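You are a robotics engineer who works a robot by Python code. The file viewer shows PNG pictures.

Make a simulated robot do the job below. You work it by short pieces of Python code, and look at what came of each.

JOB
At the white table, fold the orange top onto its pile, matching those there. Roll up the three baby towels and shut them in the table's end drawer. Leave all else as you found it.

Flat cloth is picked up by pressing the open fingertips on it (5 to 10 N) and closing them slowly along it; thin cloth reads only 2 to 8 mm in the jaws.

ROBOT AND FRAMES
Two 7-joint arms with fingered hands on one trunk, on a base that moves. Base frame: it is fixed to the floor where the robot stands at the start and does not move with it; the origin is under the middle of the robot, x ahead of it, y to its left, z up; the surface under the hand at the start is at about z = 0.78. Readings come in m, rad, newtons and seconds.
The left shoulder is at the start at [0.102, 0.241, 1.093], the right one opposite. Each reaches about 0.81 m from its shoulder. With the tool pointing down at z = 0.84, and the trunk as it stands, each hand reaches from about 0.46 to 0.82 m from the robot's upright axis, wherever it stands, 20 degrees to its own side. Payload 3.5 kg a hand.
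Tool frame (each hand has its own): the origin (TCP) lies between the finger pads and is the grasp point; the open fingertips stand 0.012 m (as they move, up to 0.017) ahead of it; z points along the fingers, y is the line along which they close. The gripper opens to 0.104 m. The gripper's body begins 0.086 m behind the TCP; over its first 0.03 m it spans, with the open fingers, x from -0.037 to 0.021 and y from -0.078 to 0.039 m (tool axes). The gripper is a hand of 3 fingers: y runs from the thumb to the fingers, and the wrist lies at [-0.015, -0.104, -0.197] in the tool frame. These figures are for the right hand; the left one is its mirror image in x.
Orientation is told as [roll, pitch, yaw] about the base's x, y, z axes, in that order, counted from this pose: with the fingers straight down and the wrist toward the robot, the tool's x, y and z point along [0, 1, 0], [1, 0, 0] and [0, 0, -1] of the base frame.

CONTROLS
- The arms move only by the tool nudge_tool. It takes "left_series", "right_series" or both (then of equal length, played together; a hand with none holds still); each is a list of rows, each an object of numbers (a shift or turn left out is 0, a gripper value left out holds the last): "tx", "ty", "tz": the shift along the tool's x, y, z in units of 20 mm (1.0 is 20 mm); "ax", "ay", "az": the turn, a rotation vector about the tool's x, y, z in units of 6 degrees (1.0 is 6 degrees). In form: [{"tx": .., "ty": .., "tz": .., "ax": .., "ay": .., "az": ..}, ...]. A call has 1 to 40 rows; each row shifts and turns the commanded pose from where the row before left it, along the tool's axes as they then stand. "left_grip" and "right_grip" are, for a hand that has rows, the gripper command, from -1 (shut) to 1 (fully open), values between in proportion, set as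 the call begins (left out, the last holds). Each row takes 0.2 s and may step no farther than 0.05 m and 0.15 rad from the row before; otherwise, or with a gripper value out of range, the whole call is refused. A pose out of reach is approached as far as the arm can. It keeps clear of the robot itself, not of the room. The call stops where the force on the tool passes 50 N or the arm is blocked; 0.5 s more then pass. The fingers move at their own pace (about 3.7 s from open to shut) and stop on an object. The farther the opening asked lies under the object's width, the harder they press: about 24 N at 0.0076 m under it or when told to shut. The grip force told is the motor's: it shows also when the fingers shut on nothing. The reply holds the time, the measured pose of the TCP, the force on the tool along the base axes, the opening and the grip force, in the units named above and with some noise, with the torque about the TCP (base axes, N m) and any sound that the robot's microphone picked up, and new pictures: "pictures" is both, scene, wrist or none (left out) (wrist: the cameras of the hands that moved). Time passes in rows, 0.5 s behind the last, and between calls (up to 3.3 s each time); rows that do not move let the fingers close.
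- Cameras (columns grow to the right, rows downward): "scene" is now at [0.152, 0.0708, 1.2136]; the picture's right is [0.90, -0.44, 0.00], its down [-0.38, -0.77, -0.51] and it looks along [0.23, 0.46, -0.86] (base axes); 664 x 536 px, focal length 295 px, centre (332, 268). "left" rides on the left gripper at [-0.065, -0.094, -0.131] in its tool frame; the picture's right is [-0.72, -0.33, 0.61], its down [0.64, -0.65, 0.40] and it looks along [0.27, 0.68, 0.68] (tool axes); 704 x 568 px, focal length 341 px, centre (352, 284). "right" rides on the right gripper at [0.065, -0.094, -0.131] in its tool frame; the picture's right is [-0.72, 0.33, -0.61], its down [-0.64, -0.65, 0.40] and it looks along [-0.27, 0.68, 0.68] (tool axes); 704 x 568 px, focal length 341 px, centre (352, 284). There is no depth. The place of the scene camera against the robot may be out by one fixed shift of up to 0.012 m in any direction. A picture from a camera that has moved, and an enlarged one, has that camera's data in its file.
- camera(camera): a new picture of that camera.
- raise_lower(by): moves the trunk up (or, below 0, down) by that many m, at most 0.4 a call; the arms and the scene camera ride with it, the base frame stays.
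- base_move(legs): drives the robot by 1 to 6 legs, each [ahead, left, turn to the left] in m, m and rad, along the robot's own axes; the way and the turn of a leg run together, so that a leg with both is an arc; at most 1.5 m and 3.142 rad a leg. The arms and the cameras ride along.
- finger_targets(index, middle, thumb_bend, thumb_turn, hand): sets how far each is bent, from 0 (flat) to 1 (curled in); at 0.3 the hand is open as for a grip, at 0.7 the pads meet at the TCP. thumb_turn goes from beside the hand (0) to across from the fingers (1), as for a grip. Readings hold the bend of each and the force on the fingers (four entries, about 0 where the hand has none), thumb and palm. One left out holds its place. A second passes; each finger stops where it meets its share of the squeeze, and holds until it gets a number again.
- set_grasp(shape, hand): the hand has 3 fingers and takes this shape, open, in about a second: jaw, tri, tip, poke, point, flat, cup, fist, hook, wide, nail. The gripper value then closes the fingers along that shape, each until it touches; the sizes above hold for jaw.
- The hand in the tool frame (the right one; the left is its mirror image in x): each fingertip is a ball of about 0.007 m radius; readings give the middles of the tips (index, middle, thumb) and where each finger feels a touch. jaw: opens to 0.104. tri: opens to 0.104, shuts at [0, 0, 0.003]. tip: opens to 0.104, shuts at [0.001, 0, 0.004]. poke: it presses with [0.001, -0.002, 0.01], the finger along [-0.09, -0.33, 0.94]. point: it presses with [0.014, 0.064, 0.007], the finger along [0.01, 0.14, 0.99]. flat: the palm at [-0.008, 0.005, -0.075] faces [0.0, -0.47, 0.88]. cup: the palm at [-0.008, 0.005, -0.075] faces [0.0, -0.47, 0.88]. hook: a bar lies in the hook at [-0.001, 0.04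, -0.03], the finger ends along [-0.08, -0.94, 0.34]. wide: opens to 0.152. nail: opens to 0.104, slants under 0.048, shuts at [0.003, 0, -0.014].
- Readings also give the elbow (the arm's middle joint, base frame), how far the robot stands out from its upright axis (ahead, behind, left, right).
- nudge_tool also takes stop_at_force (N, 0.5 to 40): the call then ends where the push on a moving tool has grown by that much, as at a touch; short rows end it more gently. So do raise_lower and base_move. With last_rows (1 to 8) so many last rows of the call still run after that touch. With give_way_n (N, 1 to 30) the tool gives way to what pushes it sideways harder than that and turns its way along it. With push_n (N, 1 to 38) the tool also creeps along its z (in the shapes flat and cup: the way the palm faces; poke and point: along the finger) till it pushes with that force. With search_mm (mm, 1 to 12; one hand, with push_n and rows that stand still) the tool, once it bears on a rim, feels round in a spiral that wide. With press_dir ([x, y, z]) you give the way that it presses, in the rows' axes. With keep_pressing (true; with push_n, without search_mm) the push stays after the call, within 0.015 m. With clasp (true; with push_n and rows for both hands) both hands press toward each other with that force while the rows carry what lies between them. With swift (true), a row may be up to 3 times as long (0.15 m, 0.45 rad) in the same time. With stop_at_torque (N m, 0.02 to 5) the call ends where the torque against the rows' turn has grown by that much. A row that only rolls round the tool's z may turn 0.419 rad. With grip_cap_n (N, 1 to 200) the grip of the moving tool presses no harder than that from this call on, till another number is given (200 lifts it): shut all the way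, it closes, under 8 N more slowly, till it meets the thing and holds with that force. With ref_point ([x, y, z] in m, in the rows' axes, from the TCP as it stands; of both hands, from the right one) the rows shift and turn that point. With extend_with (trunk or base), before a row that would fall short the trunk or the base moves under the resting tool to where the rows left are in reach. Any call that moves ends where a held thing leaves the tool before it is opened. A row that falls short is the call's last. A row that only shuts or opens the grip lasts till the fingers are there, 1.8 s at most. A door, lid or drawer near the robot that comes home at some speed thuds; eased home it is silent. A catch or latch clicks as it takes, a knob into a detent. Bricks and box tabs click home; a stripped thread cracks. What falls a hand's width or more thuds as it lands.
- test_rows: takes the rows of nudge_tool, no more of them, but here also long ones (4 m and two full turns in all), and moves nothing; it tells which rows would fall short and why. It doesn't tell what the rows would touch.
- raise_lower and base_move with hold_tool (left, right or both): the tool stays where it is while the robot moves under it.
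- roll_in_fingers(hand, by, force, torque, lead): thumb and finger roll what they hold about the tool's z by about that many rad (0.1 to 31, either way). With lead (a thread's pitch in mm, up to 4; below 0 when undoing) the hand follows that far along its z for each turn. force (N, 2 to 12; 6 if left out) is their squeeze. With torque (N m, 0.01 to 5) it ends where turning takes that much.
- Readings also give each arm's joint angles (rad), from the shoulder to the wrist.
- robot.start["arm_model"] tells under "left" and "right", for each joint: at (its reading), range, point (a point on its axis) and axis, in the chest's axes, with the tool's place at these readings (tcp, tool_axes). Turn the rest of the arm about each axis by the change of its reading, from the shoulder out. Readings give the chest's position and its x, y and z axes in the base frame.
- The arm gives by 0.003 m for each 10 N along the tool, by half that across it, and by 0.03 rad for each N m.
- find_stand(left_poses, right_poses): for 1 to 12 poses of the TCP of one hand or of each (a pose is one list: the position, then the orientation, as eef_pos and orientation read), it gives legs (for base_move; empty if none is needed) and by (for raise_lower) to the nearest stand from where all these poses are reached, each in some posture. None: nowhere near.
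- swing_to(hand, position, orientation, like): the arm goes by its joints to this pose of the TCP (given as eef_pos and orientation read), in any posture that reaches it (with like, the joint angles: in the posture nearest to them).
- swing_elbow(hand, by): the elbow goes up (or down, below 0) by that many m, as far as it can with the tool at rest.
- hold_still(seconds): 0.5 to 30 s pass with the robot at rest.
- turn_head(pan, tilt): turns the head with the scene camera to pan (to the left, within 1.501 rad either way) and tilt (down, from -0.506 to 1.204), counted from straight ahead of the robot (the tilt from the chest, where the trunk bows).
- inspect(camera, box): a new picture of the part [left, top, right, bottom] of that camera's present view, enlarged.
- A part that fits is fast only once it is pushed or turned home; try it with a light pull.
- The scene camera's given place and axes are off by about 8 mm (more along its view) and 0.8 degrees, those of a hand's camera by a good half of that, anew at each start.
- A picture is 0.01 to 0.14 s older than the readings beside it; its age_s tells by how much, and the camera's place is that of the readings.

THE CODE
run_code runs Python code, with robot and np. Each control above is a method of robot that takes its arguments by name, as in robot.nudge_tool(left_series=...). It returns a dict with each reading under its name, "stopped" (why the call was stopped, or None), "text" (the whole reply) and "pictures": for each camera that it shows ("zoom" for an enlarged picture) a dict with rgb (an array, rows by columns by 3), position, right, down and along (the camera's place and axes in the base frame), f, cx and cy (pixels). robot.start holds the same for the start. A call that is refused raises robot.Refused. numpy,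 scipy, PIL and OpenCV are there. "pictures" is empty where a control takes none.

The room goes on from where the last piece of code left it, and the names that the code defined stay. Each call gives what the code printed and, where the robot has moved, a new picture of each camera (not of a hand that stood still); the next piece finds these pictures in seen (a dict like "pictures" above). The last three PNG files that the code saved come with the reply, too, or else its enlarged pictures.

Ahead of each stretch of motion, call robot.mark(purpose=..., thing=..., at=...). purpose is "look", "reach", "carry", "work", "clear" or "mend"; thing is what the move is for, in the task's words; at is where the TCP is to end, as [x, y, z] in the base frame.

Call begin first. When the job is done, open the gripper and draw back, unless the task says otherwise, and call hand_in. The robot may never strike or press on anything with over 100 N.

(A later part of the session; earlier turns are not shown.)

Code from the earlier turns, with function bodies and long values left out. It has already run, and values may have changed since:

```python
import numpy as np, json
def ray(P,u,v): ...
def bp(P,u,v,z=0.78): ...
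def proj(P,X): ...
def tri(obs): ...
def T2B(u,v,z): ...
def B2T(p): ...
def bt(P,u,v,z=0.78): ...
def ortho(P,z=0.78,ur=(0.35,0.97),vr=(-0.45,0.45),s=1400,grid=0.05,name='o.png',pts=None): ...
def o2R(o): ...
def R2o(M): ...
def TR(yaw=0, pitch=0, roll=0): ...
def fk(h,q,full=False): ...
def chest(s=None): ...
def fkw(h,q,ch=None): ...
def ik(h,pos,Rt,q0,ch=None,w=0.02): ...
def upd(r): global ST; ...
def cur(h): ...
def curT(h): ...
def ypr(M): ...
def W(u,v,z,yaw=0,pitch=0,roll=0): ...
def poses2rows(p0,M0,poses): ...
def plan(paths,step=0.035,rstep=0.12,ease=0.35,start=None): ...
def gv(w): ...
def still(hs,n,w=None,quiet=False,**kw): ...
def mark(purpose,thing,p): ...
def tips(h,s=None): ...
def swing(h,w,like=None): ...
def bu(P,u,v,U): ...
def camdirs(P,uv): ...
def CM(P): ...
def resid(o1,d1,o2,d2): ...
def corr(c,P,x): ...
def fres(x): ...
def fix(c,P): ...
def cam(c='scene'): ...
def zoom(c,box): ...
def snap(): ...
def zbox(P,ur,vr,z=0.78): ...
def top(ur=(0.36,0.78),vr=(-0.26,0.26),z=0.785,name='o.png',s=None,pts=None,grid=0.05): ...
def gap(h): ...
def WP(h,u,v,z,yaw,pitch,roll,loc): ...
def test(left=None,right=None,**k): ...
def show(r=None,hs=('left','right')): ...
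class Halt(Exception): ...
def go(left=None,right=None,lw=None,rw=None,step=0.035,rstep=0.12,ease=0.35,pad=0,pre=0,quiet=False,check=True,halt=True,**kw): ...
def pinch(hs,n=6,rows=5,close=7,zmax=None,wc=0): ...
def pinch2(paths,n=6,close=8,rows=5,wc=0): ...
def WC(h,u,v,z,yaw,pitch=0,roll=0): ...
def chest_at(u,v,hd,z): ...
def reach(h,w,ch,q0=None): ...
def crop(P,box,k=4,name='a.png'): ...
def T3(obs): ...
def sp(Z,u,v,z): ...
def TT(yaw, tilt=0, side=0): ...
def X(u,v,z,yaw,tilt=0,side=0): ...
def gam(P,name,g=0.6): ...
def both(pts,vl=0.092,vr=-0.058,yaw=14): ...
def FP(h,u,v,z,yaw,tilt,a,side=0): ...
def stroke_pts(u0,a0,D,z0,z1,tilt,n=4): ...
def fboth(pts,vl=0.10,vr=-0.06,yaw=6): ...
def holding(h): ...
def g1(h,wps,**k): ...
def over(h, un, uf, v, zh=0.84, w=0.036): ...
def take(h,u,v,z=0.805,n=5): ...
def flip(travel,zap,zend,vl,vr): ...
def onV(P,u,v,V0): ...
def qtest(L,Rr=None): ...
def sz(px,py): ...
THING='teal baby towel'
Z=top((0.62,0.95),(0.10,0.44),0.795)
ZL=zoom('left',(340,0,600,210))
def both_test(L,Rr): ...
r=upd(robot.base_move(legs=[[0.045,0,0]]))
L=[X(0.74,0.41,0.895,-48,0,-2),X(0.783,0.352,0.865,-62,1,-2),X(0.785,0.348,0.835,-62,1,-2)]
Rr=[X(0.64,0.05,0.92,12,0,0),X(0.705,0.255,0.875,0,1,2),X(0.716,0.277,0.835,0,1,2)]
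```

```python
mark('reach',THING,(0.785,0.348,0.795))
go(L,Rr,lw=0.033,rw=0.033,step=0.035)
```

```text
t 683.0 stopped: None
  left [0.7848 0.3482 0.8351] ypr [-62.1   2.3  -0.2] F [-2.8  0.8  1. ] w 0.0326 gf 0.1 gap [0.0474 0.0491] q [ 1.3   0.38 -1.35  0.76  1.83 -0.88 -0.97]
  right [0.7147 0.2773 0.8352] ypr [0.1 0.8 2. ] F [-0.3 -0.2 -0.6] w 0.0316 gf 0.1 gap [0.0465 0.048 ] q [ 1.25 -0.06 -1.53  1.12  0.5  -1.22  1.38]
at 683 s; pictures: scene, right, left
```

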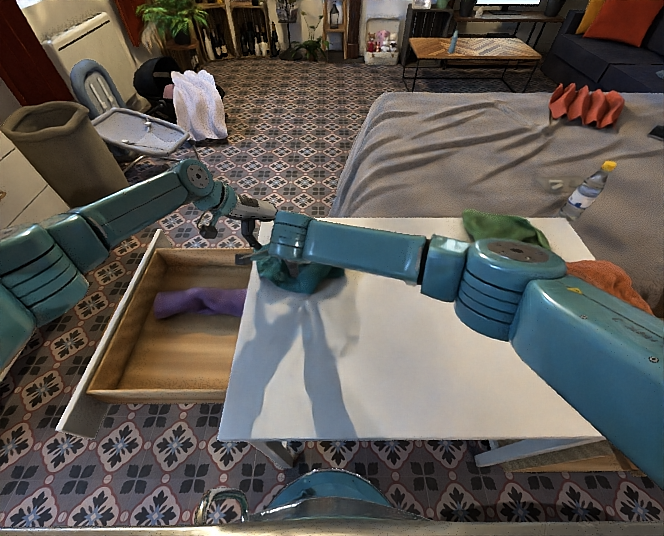

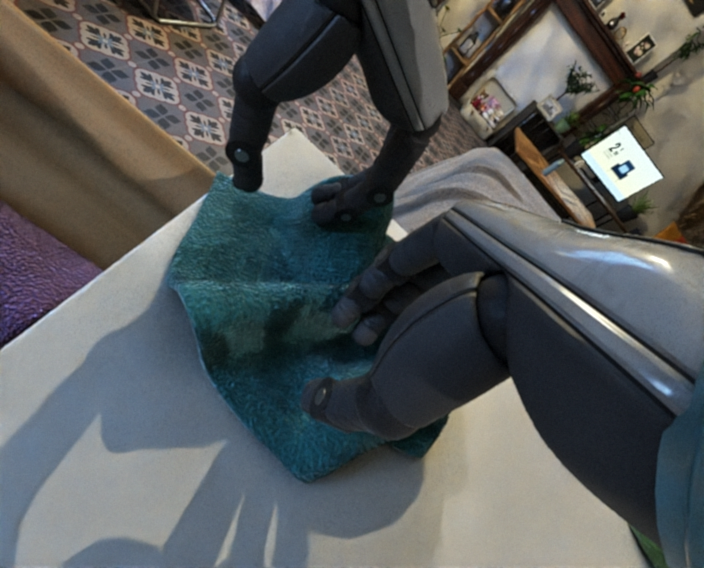

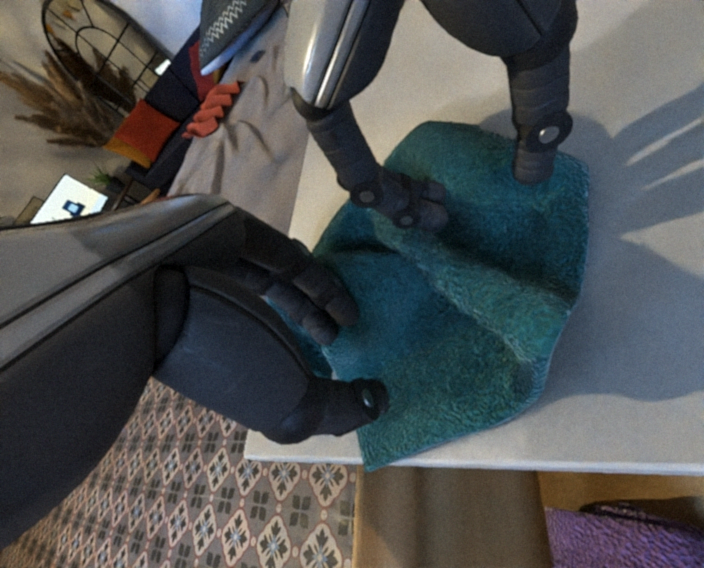

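```python
go([X(0.785,0.349,0.799,-62,1,-1)],[X(0.714,0.277,0.799,0,0.5,1)],step=0.012,quiet=True)
pinch2({'left':(0,0),'right':(0,0)},n=5,close=6,rows=4)
```

```text
t 690.2 stopped: None
  left [0.7851 0.3485 0.7956] ypr [-62.1   1.3   0.8] F [-2.8  0.4  6.7] w 0.0 gf 24.2 gap [0.0123 0.0116] q [ 1.24  0.28 -1.3   0.56  1.84 -0.86 -1.12]
  right [0.7146 0.2786 0.7942] ypr [0.2 1.  1.1] F [-2.3  0.2  8.8] w 0.0 gf 23.6 gap [0.0087 0.0158] q [ 1.18 -0.12 -1.56  0.97  0.44 -1.12  1.37]
  z pressed [0.7969 0.7948] f [5.  7.7]
at 690 s; pictures: scene, right, left
```

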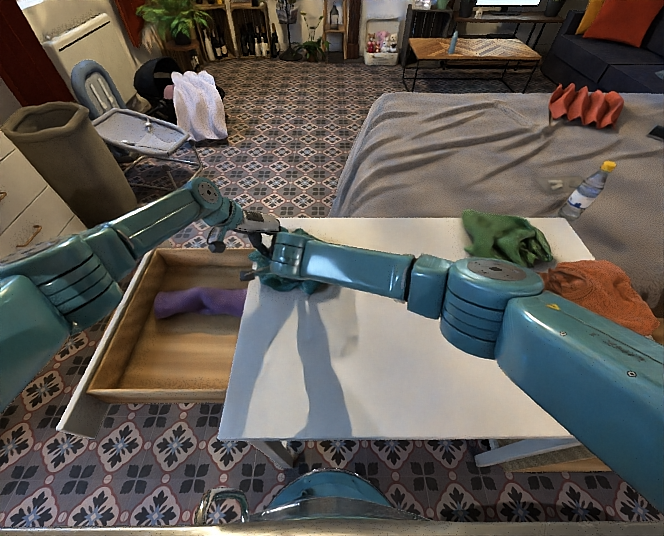

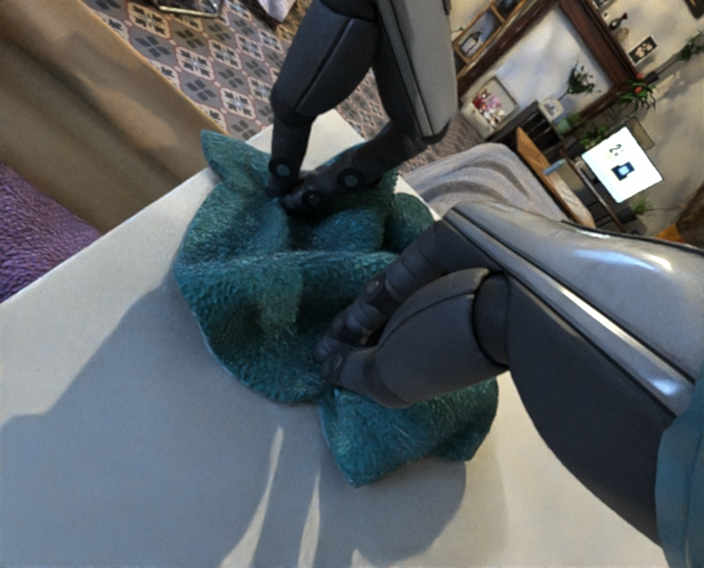

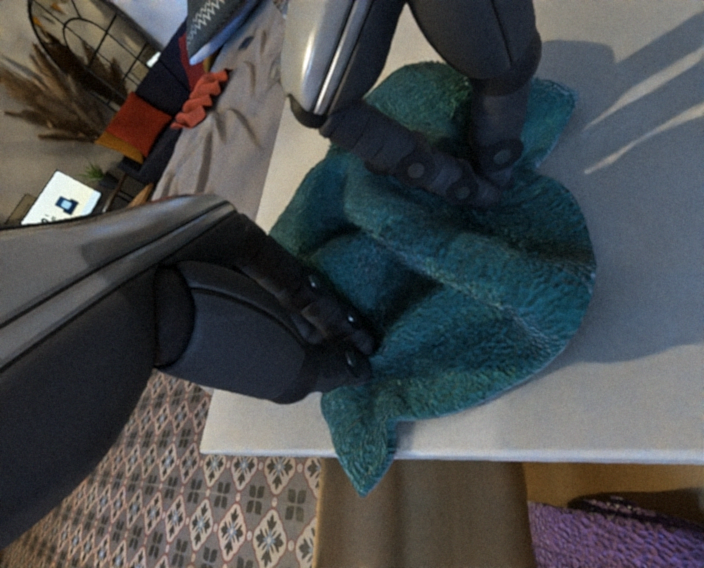

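```python
mark('work',THING,(0.765,0.345,0.86))
go([X(0.783,0.349,0.82,-62,1,-1),X(0.762,0.345,0.865,-56,3,-2)],[X(0.712,0.275,0.82,0,0.5,1),X(0.69,0.245,0.865,0,2,2)],step=0.018)
```

```text
t 691.9 stopped: None
  left [0.7621 0.3461 0.8613] ypr [-55.7   3.2   1.1] F [-2.4  1.4 -0.2] w 0.0 gf 3.4 gap [0.0103 0.011 ] q [ 1.31  0.57 -1.41  1.17  1.61 -0.75 -0.54]
  right [0.69   0.2433 0.8603] ypr [-0.3  1.8  2. ] F [ 0.1  0.6 -0.7] w 0.0 gf 23.9 gap [0.0082 0.0124] q [ 1.25  0.1  -1.51  1.44  0.47 -1.36  1.44]
at 692 s; pictures: scene, right, left
```

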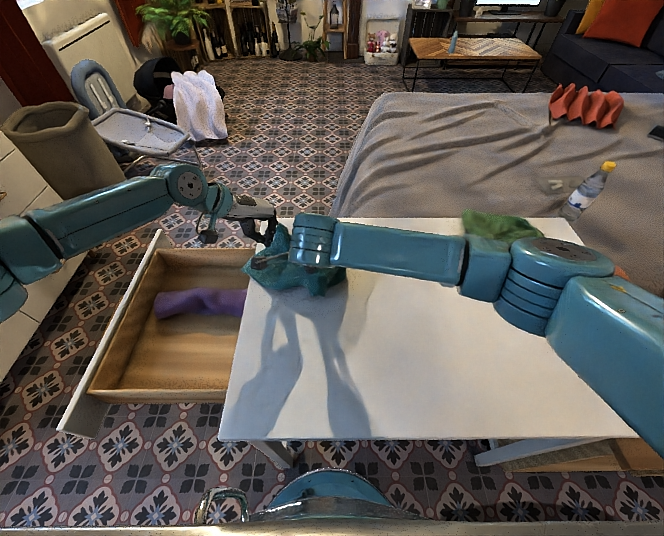

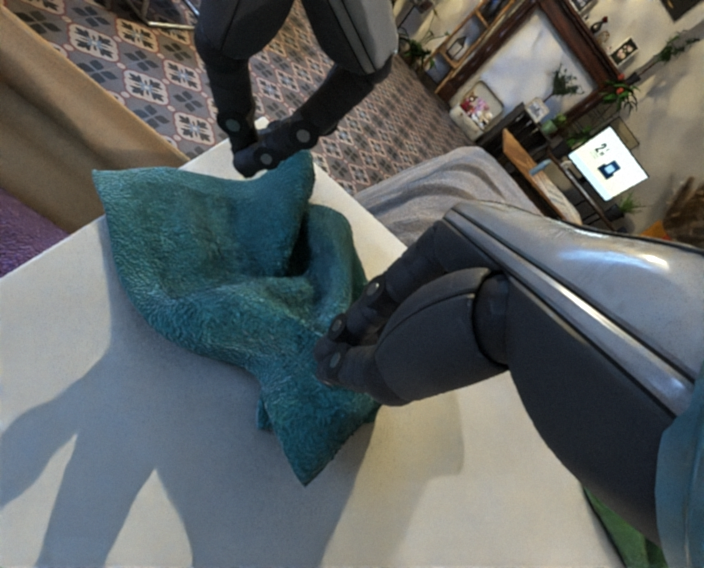

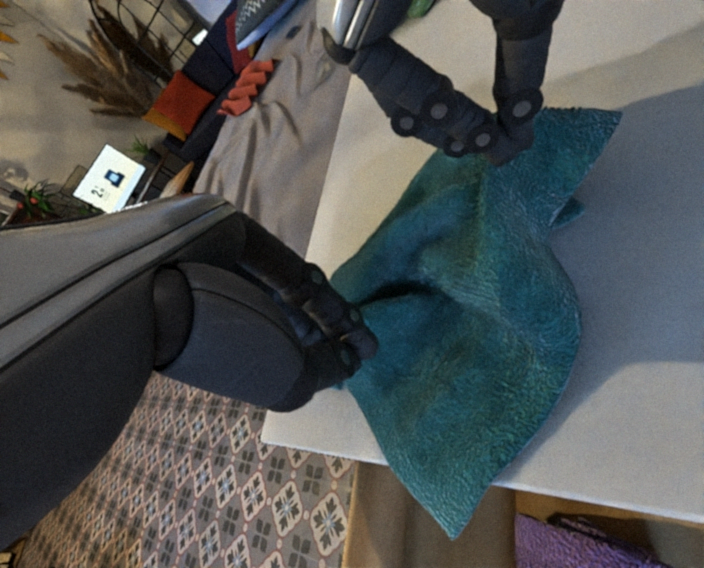

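```python
PR=cam('right');PL=cam('left')
C2=T3([(PR,305,484),(PL,621,112)]);C1=T3([(PR,93,170),(PL,453,540)])
gam(zoom('left',(380,60,640,270)),'a.png',0.6)
Z=top((0.58,0.95),(0.10,0.48),0.795)
```

```text
[0.6434 0.2224 0.8275] [array([ 1.4, -1. ]), array([1.7, 0.4])]
[0.7512 0.423  0.7775] [array([ 0.9, -0.1]), array([0.8, 0.7])]
at 692 s; pictures: a.png, o.png
```

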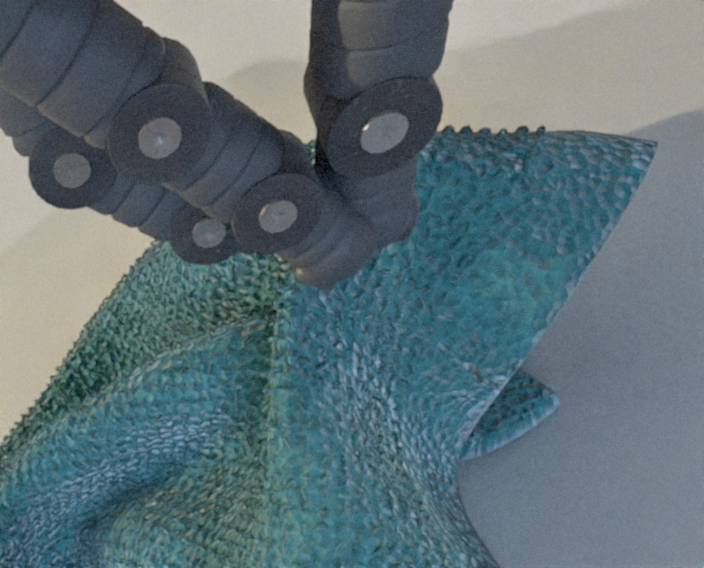

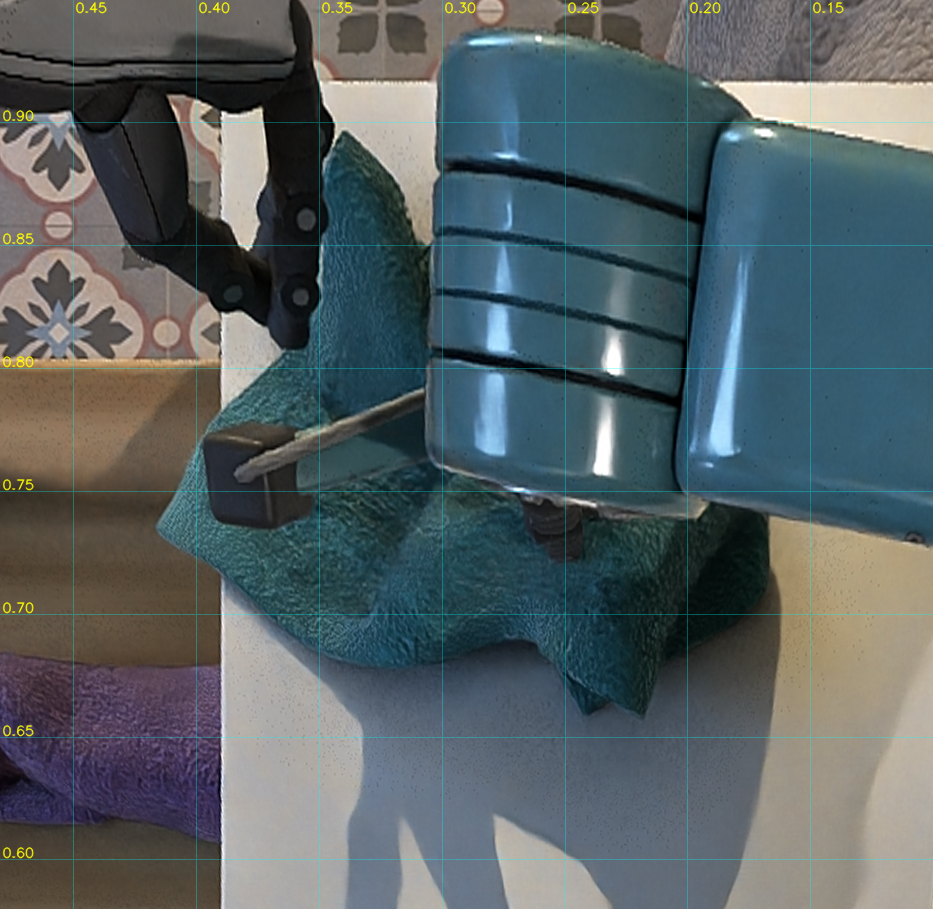

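```python
mark('work',THING,(0.60,0.14,0.82))
go([X(0.74,0.35,0.875,-55,2,-1),X(0.71,0.335,0.88,-52,0,0)],[X(0.65,0.195,0.85,0,2,1),X(0.60,0.135,0.82,0,0,0)],step=0.02,lw=0.036)
Z=top((0.50,0.92),(0.03,0.45),0.79)
```

```text
t 694.5 stopped: None
  left [0.71   0.3349 0.8806] ypr [-52.4  -0.1   0.3] F [-2.4  1.4  0.6] w 0.0371 gf 0.0 gap [0.0513 0.0526] q [ 1.38  0.69 -1.52  1.52  1.4  -0.77 -0.11]
  right [0.6002 0.1353 0.8208] ypr [0.2 0.1 0.1] F [ 0.   0.5 -0.4] w 0.0 gf 24.0 gap [0.0088 0.0141] q [ 1.13  0.48 -1.6   1.95  0.35 -1.46  1.55]
at 695 s; pictures: scene, right, left, o.png
```

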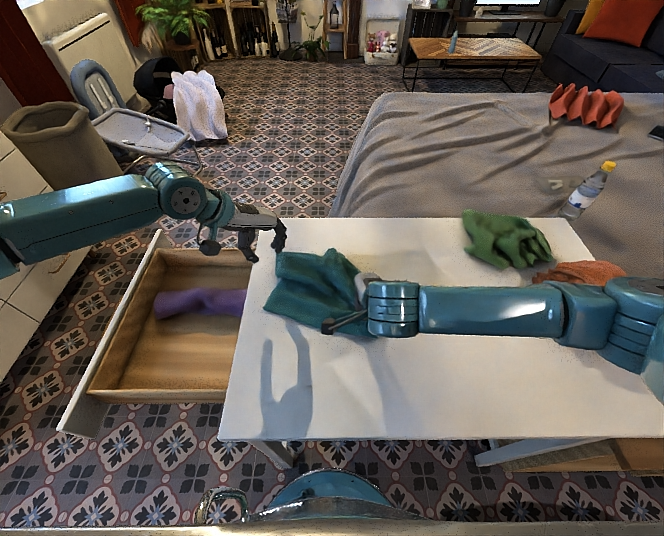

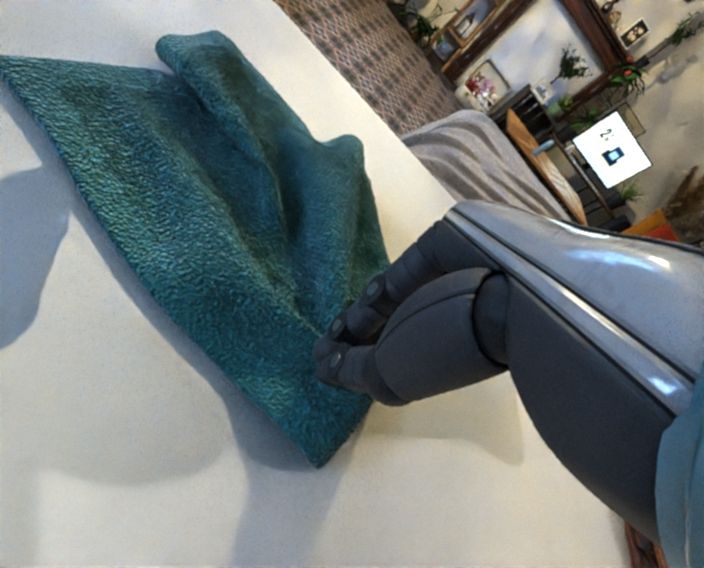

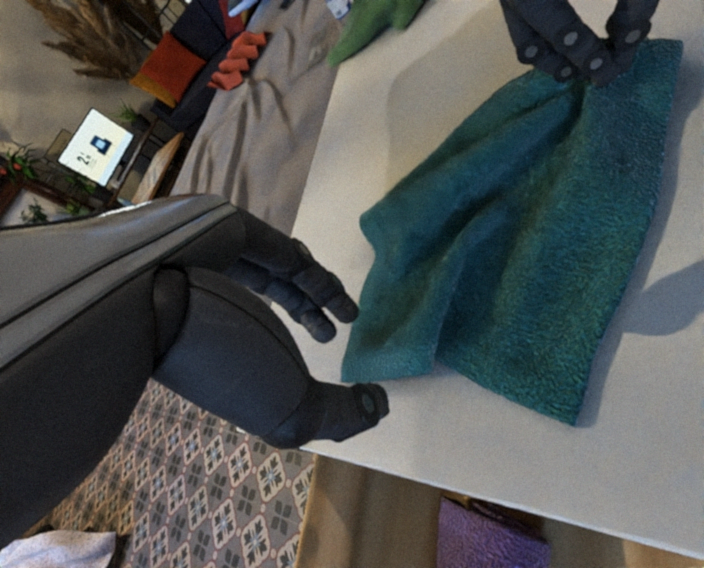

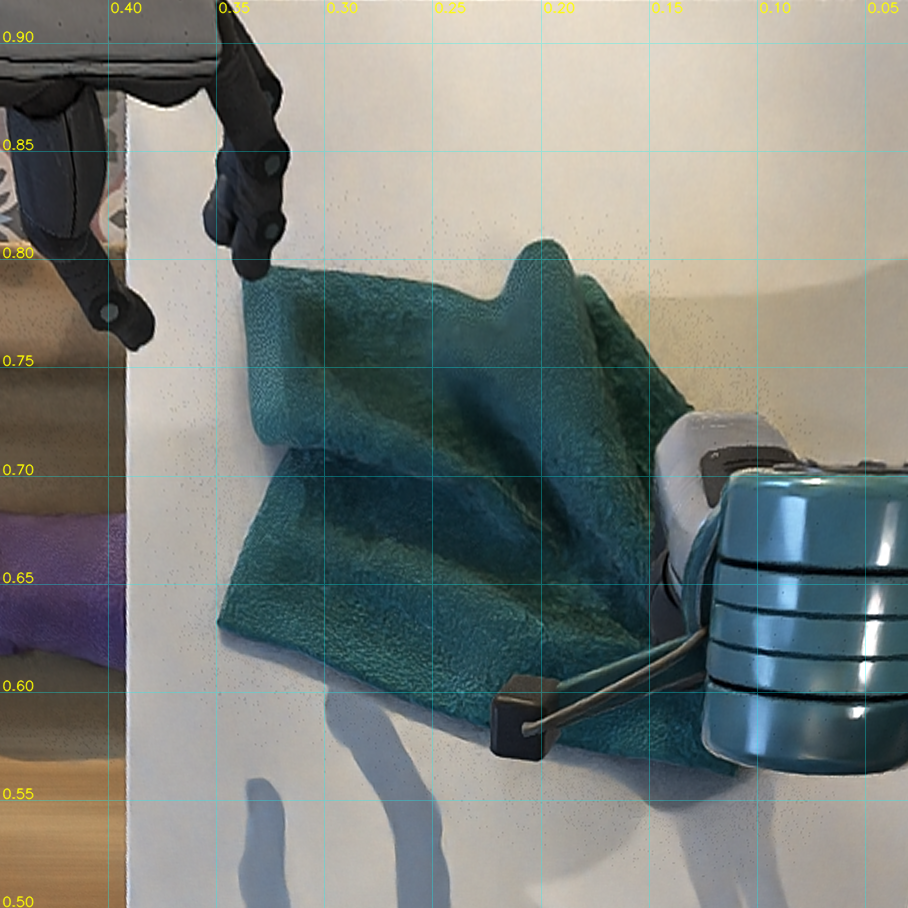

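```python
mark('mend',THING,(0.657,0.295,0.794))
go([X(0.67,0.305,0.85,-32,0),X(0.657,0.295,0.82,-24,0),X(0.657,0.295,0.798,-24,0)],None,step=0.02,quiet=True,lw=0.034)
pinch2({'left':(0,0)},n=5,close=6,rows=4)
```

```text
t 701.2 stopped: None
  left [0.6577 0.2934 0.795 ] ypr [-23.9   0.4  -0.3] F [-0.3  1.3  5.2] w 0.0 gf 23.9 gap [0.0156 0.017 ] q [ 1.12  0.6  -1.53  1.72  0.52 -0.92  0.98]
  z pressed [0.7944] f [5.5]
at 701 s; pictures: scene, left
```

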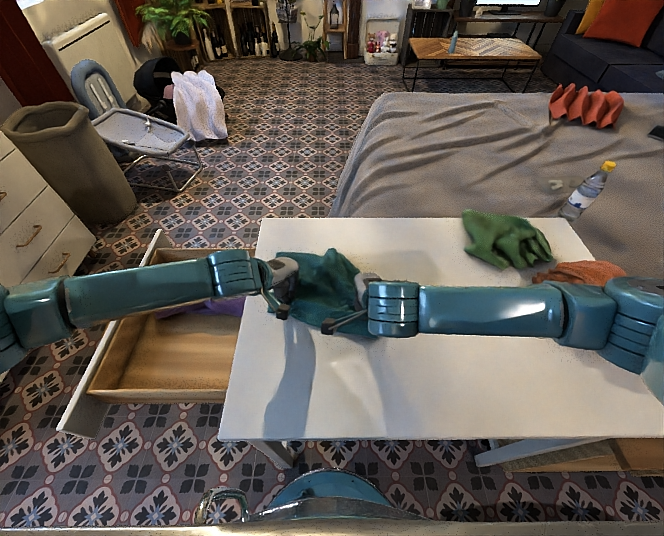

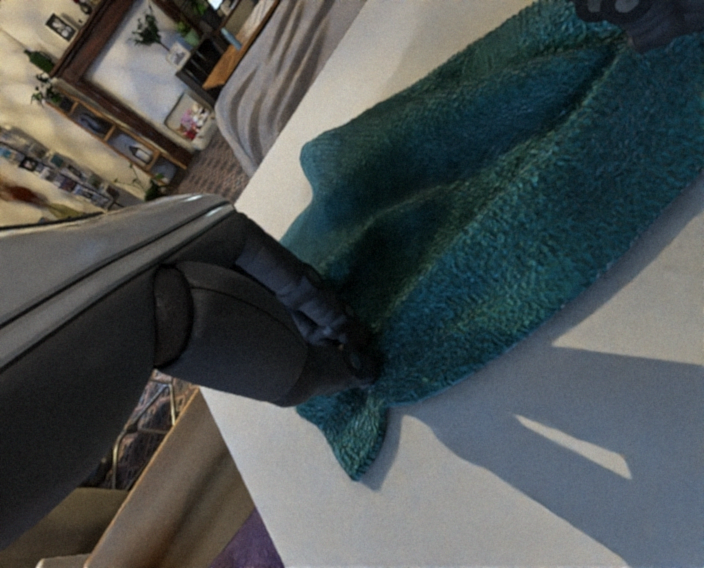

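```python
DU=0.043
mark('work',THING,(0.49,0.283,1.14))
go([X(0.655,0.292,0.86,-22,0),X(0.62,0.285,1.04,-14,-4),X(0.56,0.283,1.15,-12,-9),X(0.49,0.283,1.145,-12,-13)],[X(0.605,0.134,0.865,2,0),X(0.605,0.122,1.04,8,-4),X(0.56,0.119,1.15,12,-9),X(0.49,0.119,1.145,12,-13)],step=0.026)
```

```text
t 705.7 stopped: None
  left [0.4904 0.2825 1.1429] ypr [-12.1 -13.1  -2.6] F [-0.2  0.8 -0.1] w 0.0 gf 24.3 gap [0.015 0.017] q [ 1.97  0.59 -1.23  2.27  1.64 -1.72  1.5 ]
  right [0.4902 0.1188 1.1448] ypr [ 12.  -13.    2.6] F [ 0.   0.5 -1. ] w 0.0 gf 24.0 gap [0.0074 0.0127] q [ 1.98  0.59 -1.24  2.27  1.65 -1.72  1.5 ]
at 706 s; pictures: scene, right, left
```

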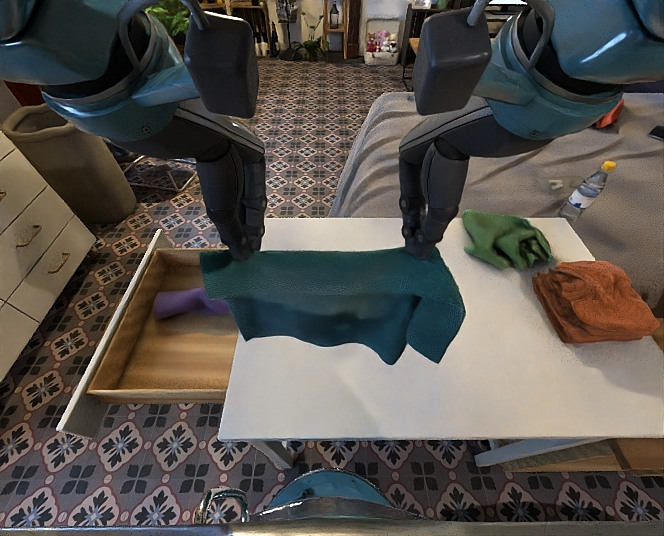

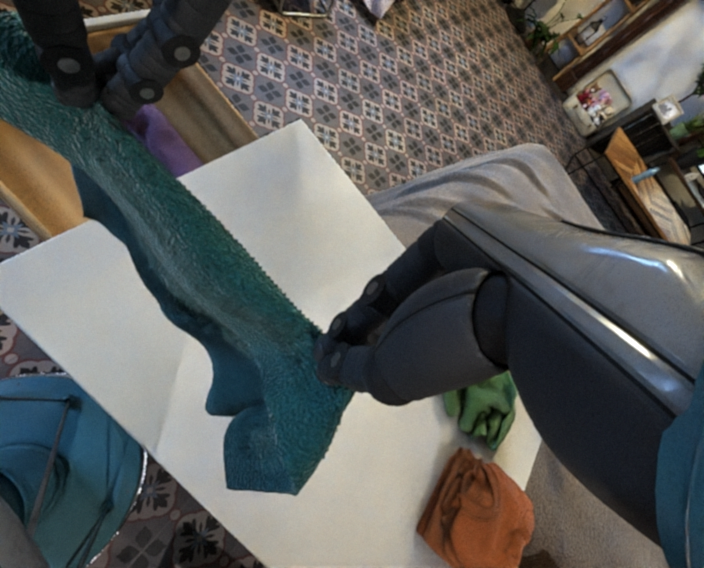

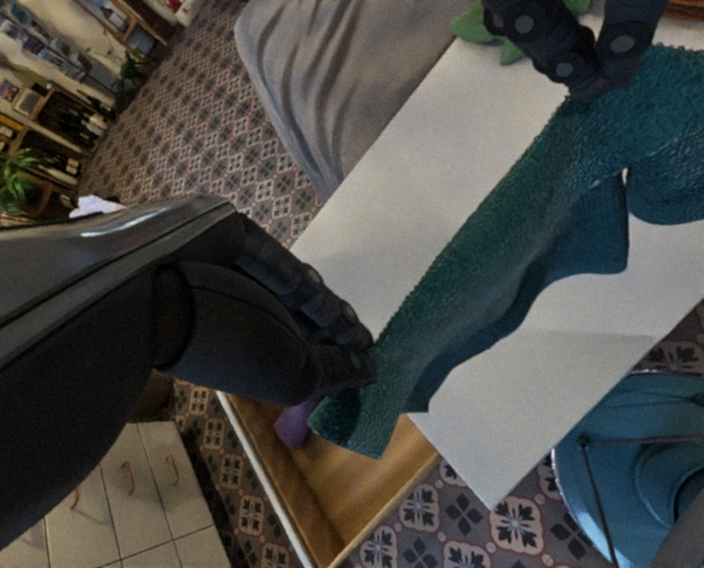

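```python
PS=cam('scene');PR=cam('right');PL=cam('left')
Z=zoom('scene',(185,200,485,440));gam(Z,'a.png',0.6)
print('bottom left');T3([(PS,245,341),(PR,84,216),(PL,427,412)])
print('bottom right');T3([(PS,393,364),(PR,209,413),(PL,625,271)])
print('top right');T3([(PS,466,313),(PR,296,494)])
print('top right2');T3([(PS,438,363),(PR,227,488)])
print('top left');T3([(PS,208,298),(PL,381,459)])
```

```text
bottom left
[0.4853 0.3278 0.946 ] [array([ 0.5, -0. ]), array([ 0.4, -0.2]), array([-0.1,  0.8])]
bottom right
[0.4458 0.1227 0.9576] [array([-1.1,  0. ]), array([0. , 1.4]), array([-0.3, -1.1])]
top right
[0.4379 0.08   1.1072] [array([-0.5,  0. ]), array([0.5, 0.6])]
top right2
[0.4181 0.0894 1.0346] [array([-0., -0.]), array([-0., -0.])]
top left
[0.4563 0.323  1.1059] [array([0.1, 0. ]), array([-0.2,  0.2])]
at 709 s; pictures: a.png
```

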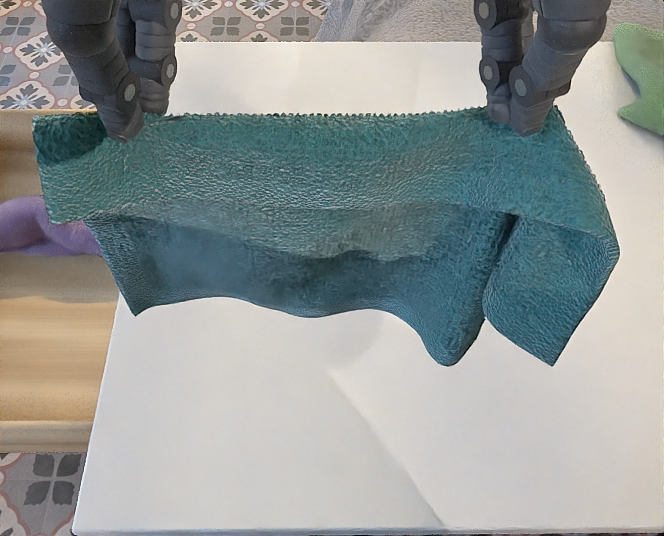

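```python
gam(zoom('right',(170,310,410,504)),'a.png',0.5);gam(zoom('scene',(365,235,485,375)),'b.png',0.5);gam(zoom('left',(500,30,704,300)),'c.png',0.5)
```

```text
at 709 s; pictures: a.png, b.png, c.png
```

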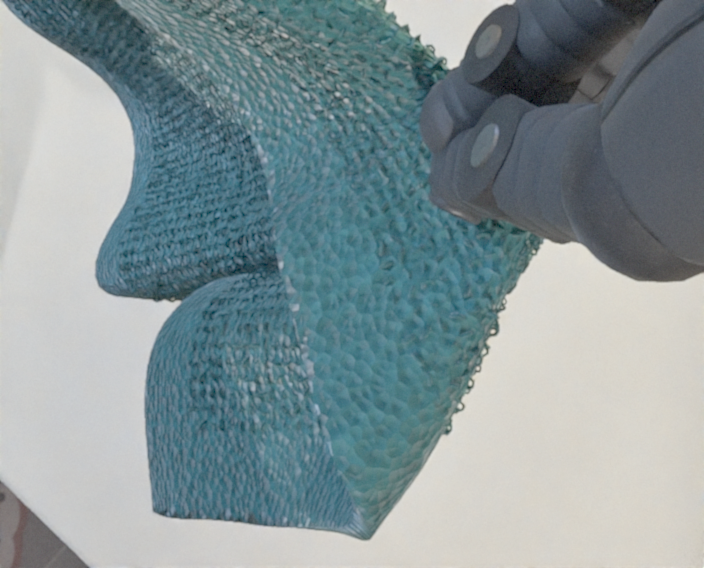

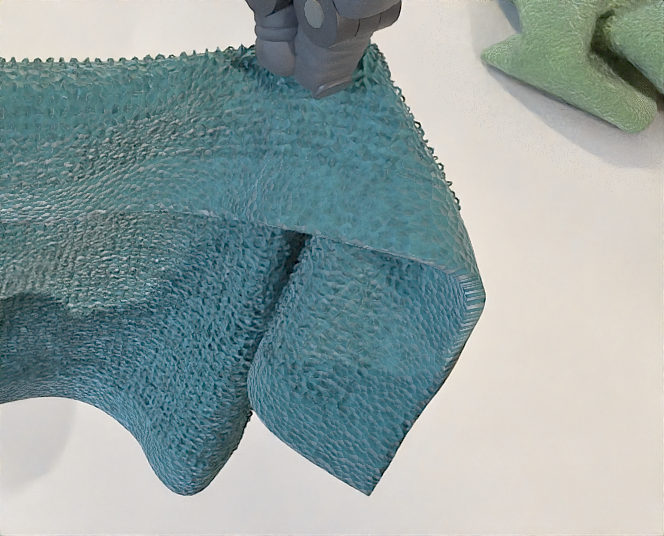

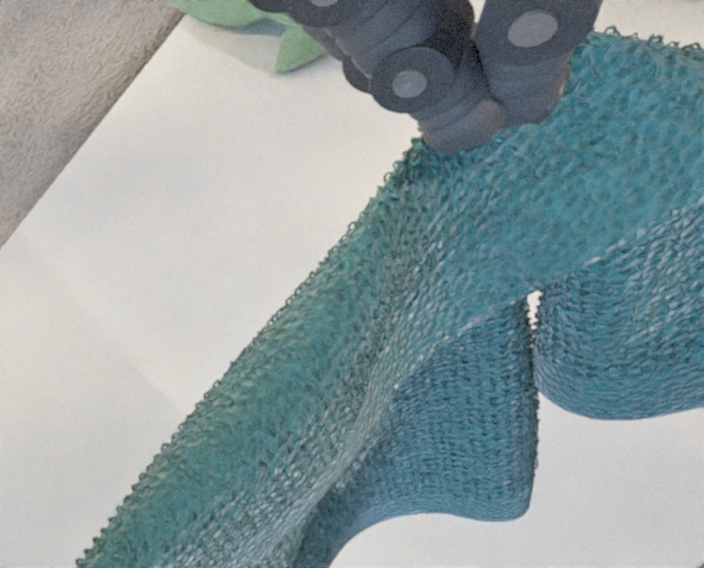

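```python
def pair(c,z,ang,tilt=0,sp=0.164,dy=12):
    a=np.radians(ang);e=np.array([-np.sin(a),np.cos(a)])*sp/2
    return W(c[0]+e[0],c[1]+e[1],z,ang-dy,tilt),W(c[0]-e[0],c[1]-e[1],z,ang+dy,tilt)
d=np.array([-np.cos(np.radians(50)),-np.sin(np.radians(50))]);c0=np.array([0.715,0.27])
P=[pair((0.60,0.235),1.10,25,-5),pair(c0-d*0.005,1.025,50,0),pair(c0+d*0.03,0.975,50,0),pair(c0+d*0.12,0.895,50,0),pair(c0+d*0.205,0.835,50,0),pair(c0+d*0.21,0.815,50,0),pair(c0+d*0.205,0.803,50,0)]
L=[p[0] for p in P];Rr=[p[1] for p in P]
if test(L,Rr):
    mark('work',THING,B2T(L[-1][0]))
    go(L,Rr,step=0.022)
    Z=top((0.40,0.86),(-0.08,0.42),0.79)
```

```text
21 rows: every row is in reach
t 715.7 stopped: None
  left [0.5218 0.1641 0.8034] ypr [38.  -0.  -0.1] F [ 1.9  0.1 -0.1] w 0.0 gf 23.7 gap [0.016  0.0163] q [ 1.13 -0.09 -1.76  1.61  0.57 -1.96  2.38]
  right [0.647  0.0621 0.804 ] ypr [62.2  0.3  0.2] F [ 1.2 -0.1 -0.9] w 0.0 gf 23.3 gap [0.0074 0.0127] q [ 1.1   0.75 -1.4   1.59  1.35 -0.72 -0.35]
at 716 s; pictures: scene, right, left, o.png
```

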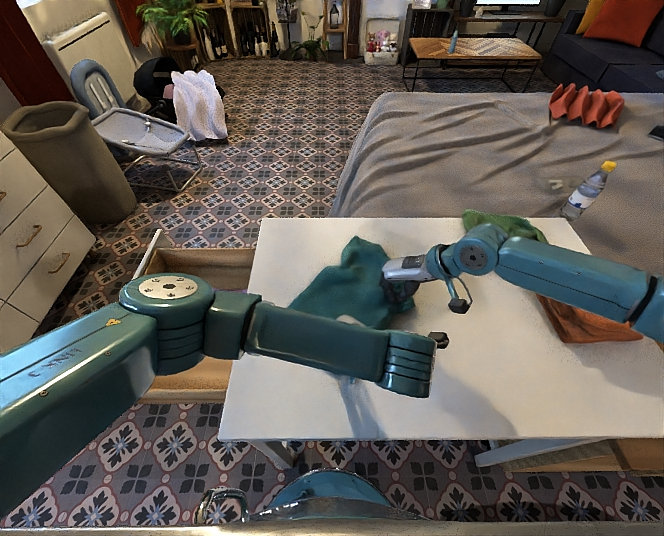

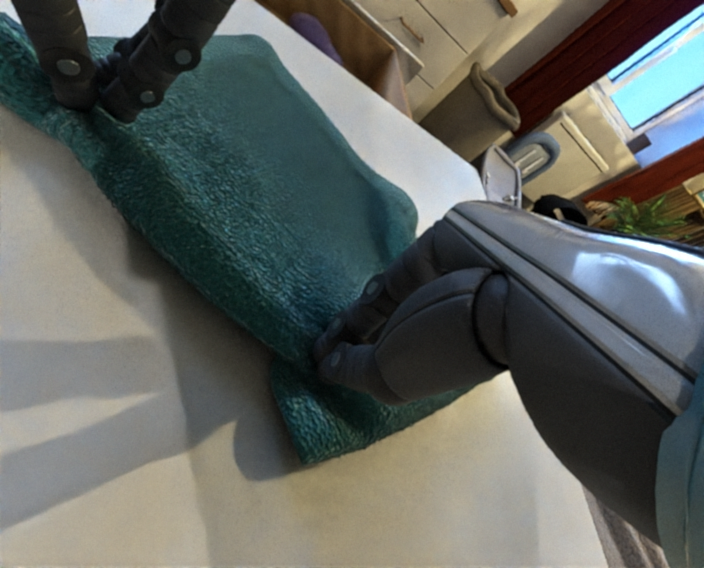

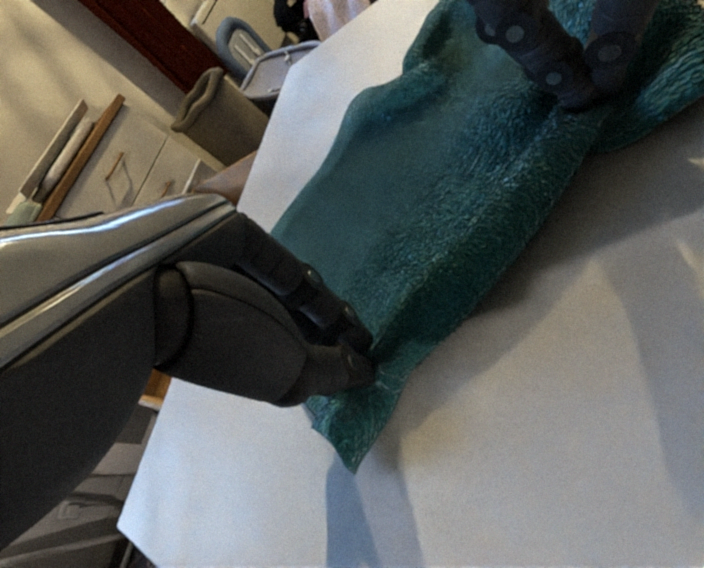

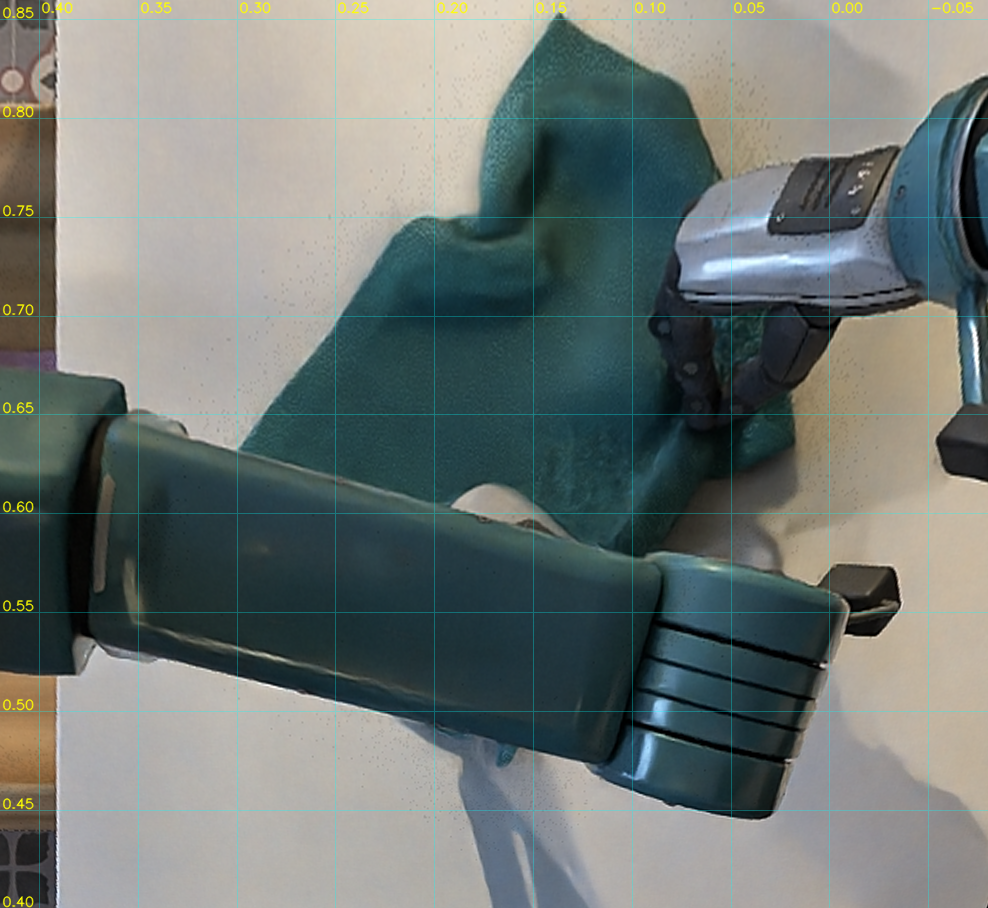

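```python
mark('clear',THING,(0.57,0.30,0.87))
still(['left','right'],4,w=0.034,quiet=True)
go([X(0.522,0.166,0.84,36,0),X(0.55,0.26,0.875,-5,0),X(0.585,0.315,0.88,-48,0)],[X(0.645,0.062,0.845,60,0),X(0.60,0.07,0.875,25,0),X(0.545,0.11,0.88,-10,0)],step=0.03,halt=False)
Z=top((0.40,0.86),(-0.08,0.42),0.79)
```

```text
t 721.9 stopped: None
  left [0.5849 0.3157 0.8805] ypr [-47.7   0.3   0.2] F [-2.5  0.8  0.3] w 0.0343 gf 0.2 gap [0.0498 0.0512] q [ 1.71  0.81 -2.06  2.1   0.8  -0.64  0.85]
  right [0.5442 0.1096 0.8798] ypr [-9.9  0.2 -0.3] F [-0.4  0.1 -0.1] w 0.0347 gf 0.1 gap [0.0487 0.0492] q [ 0.93  0.5  -1.33  2.26  0.26 -1.9   1.55]
at 722 s; pictures: scene, right, left, o.png
```

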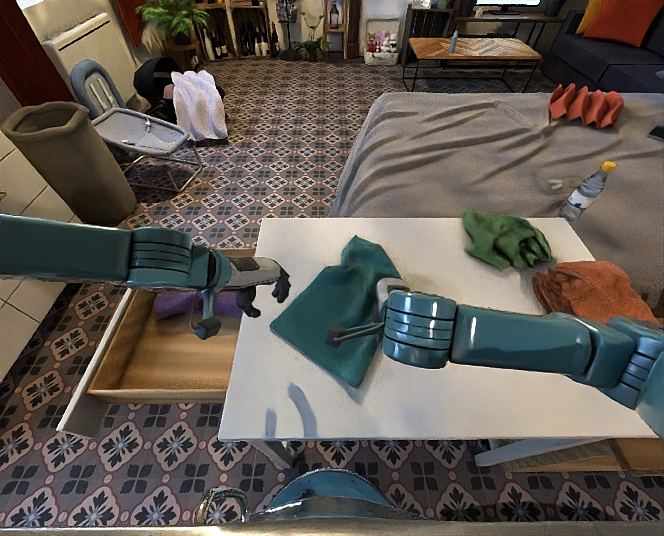

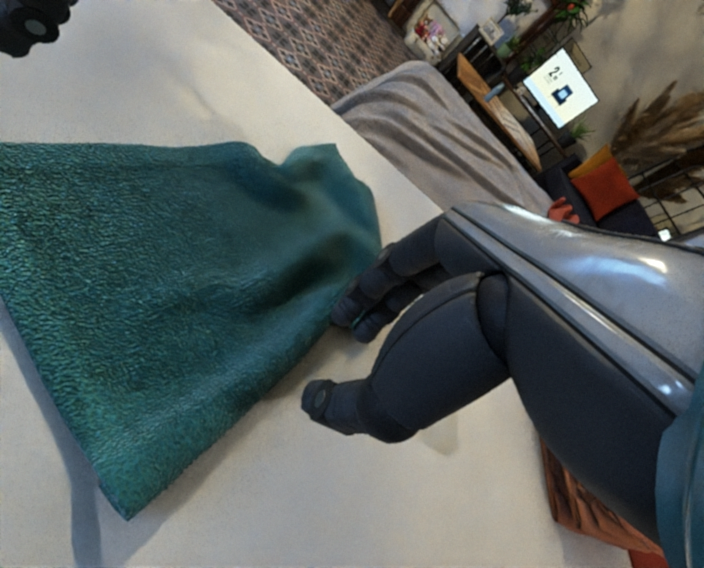

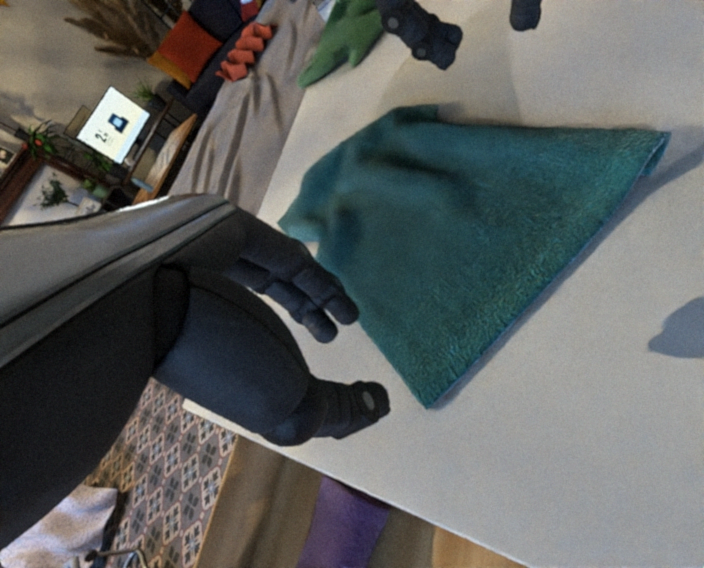

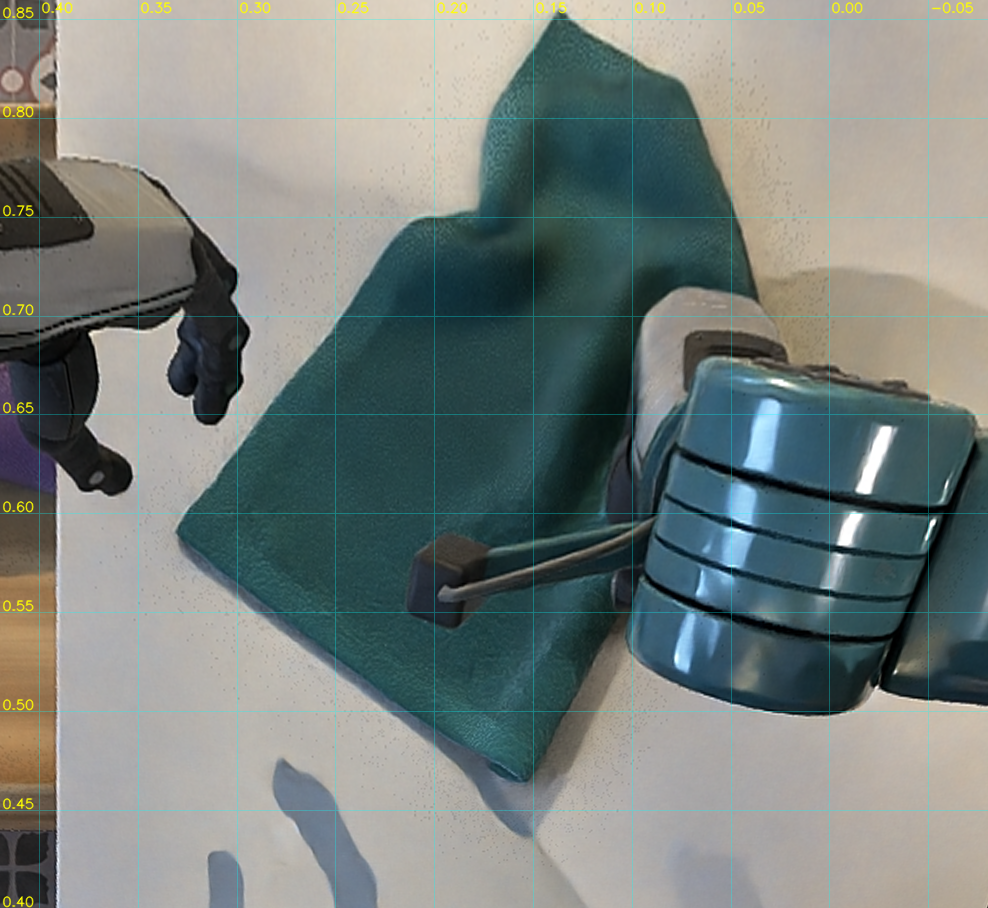

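```python
mark('reach',THING,(0.596,0.27,0.794))
go([W(0.597,0.275,0.835,-54),W(0.596,0.270,0.798,-54)],[W(0.526,0.163,0.835,-16),W(0.525,0.167,0.798,-16)],step=0.018,quiet=True)
pinch2({'left':(0,0),'right':(0,0)},n=5,close=6,rows=4)
```

```text
t 728.7 stopped: None
  left [0.5949 0.2687 0.795 ] ypr [-54.1  -0.2  -0.3] F [-3.3  0.3  5.8] w 0.0 gf 24.0 gap [0.0182 0.0173] q [ 1.48  0.59 -2.04  1.81  0.71 -0.51  0.79]
  right [0.5263 0.1685 0.7954] ypr [-15.8   0.1   0.4] F [0.8 2.  5.3] w 0.0 gf 24.5 gap [0.0181 0.0219] q [ 0.8   0.28 -1.48  1.96  0.05 -1.84  1.71]
  z pressed [0.7943 0.7946] f [4.6 6.1]
at 729 s; pictures: scene, right, left
```

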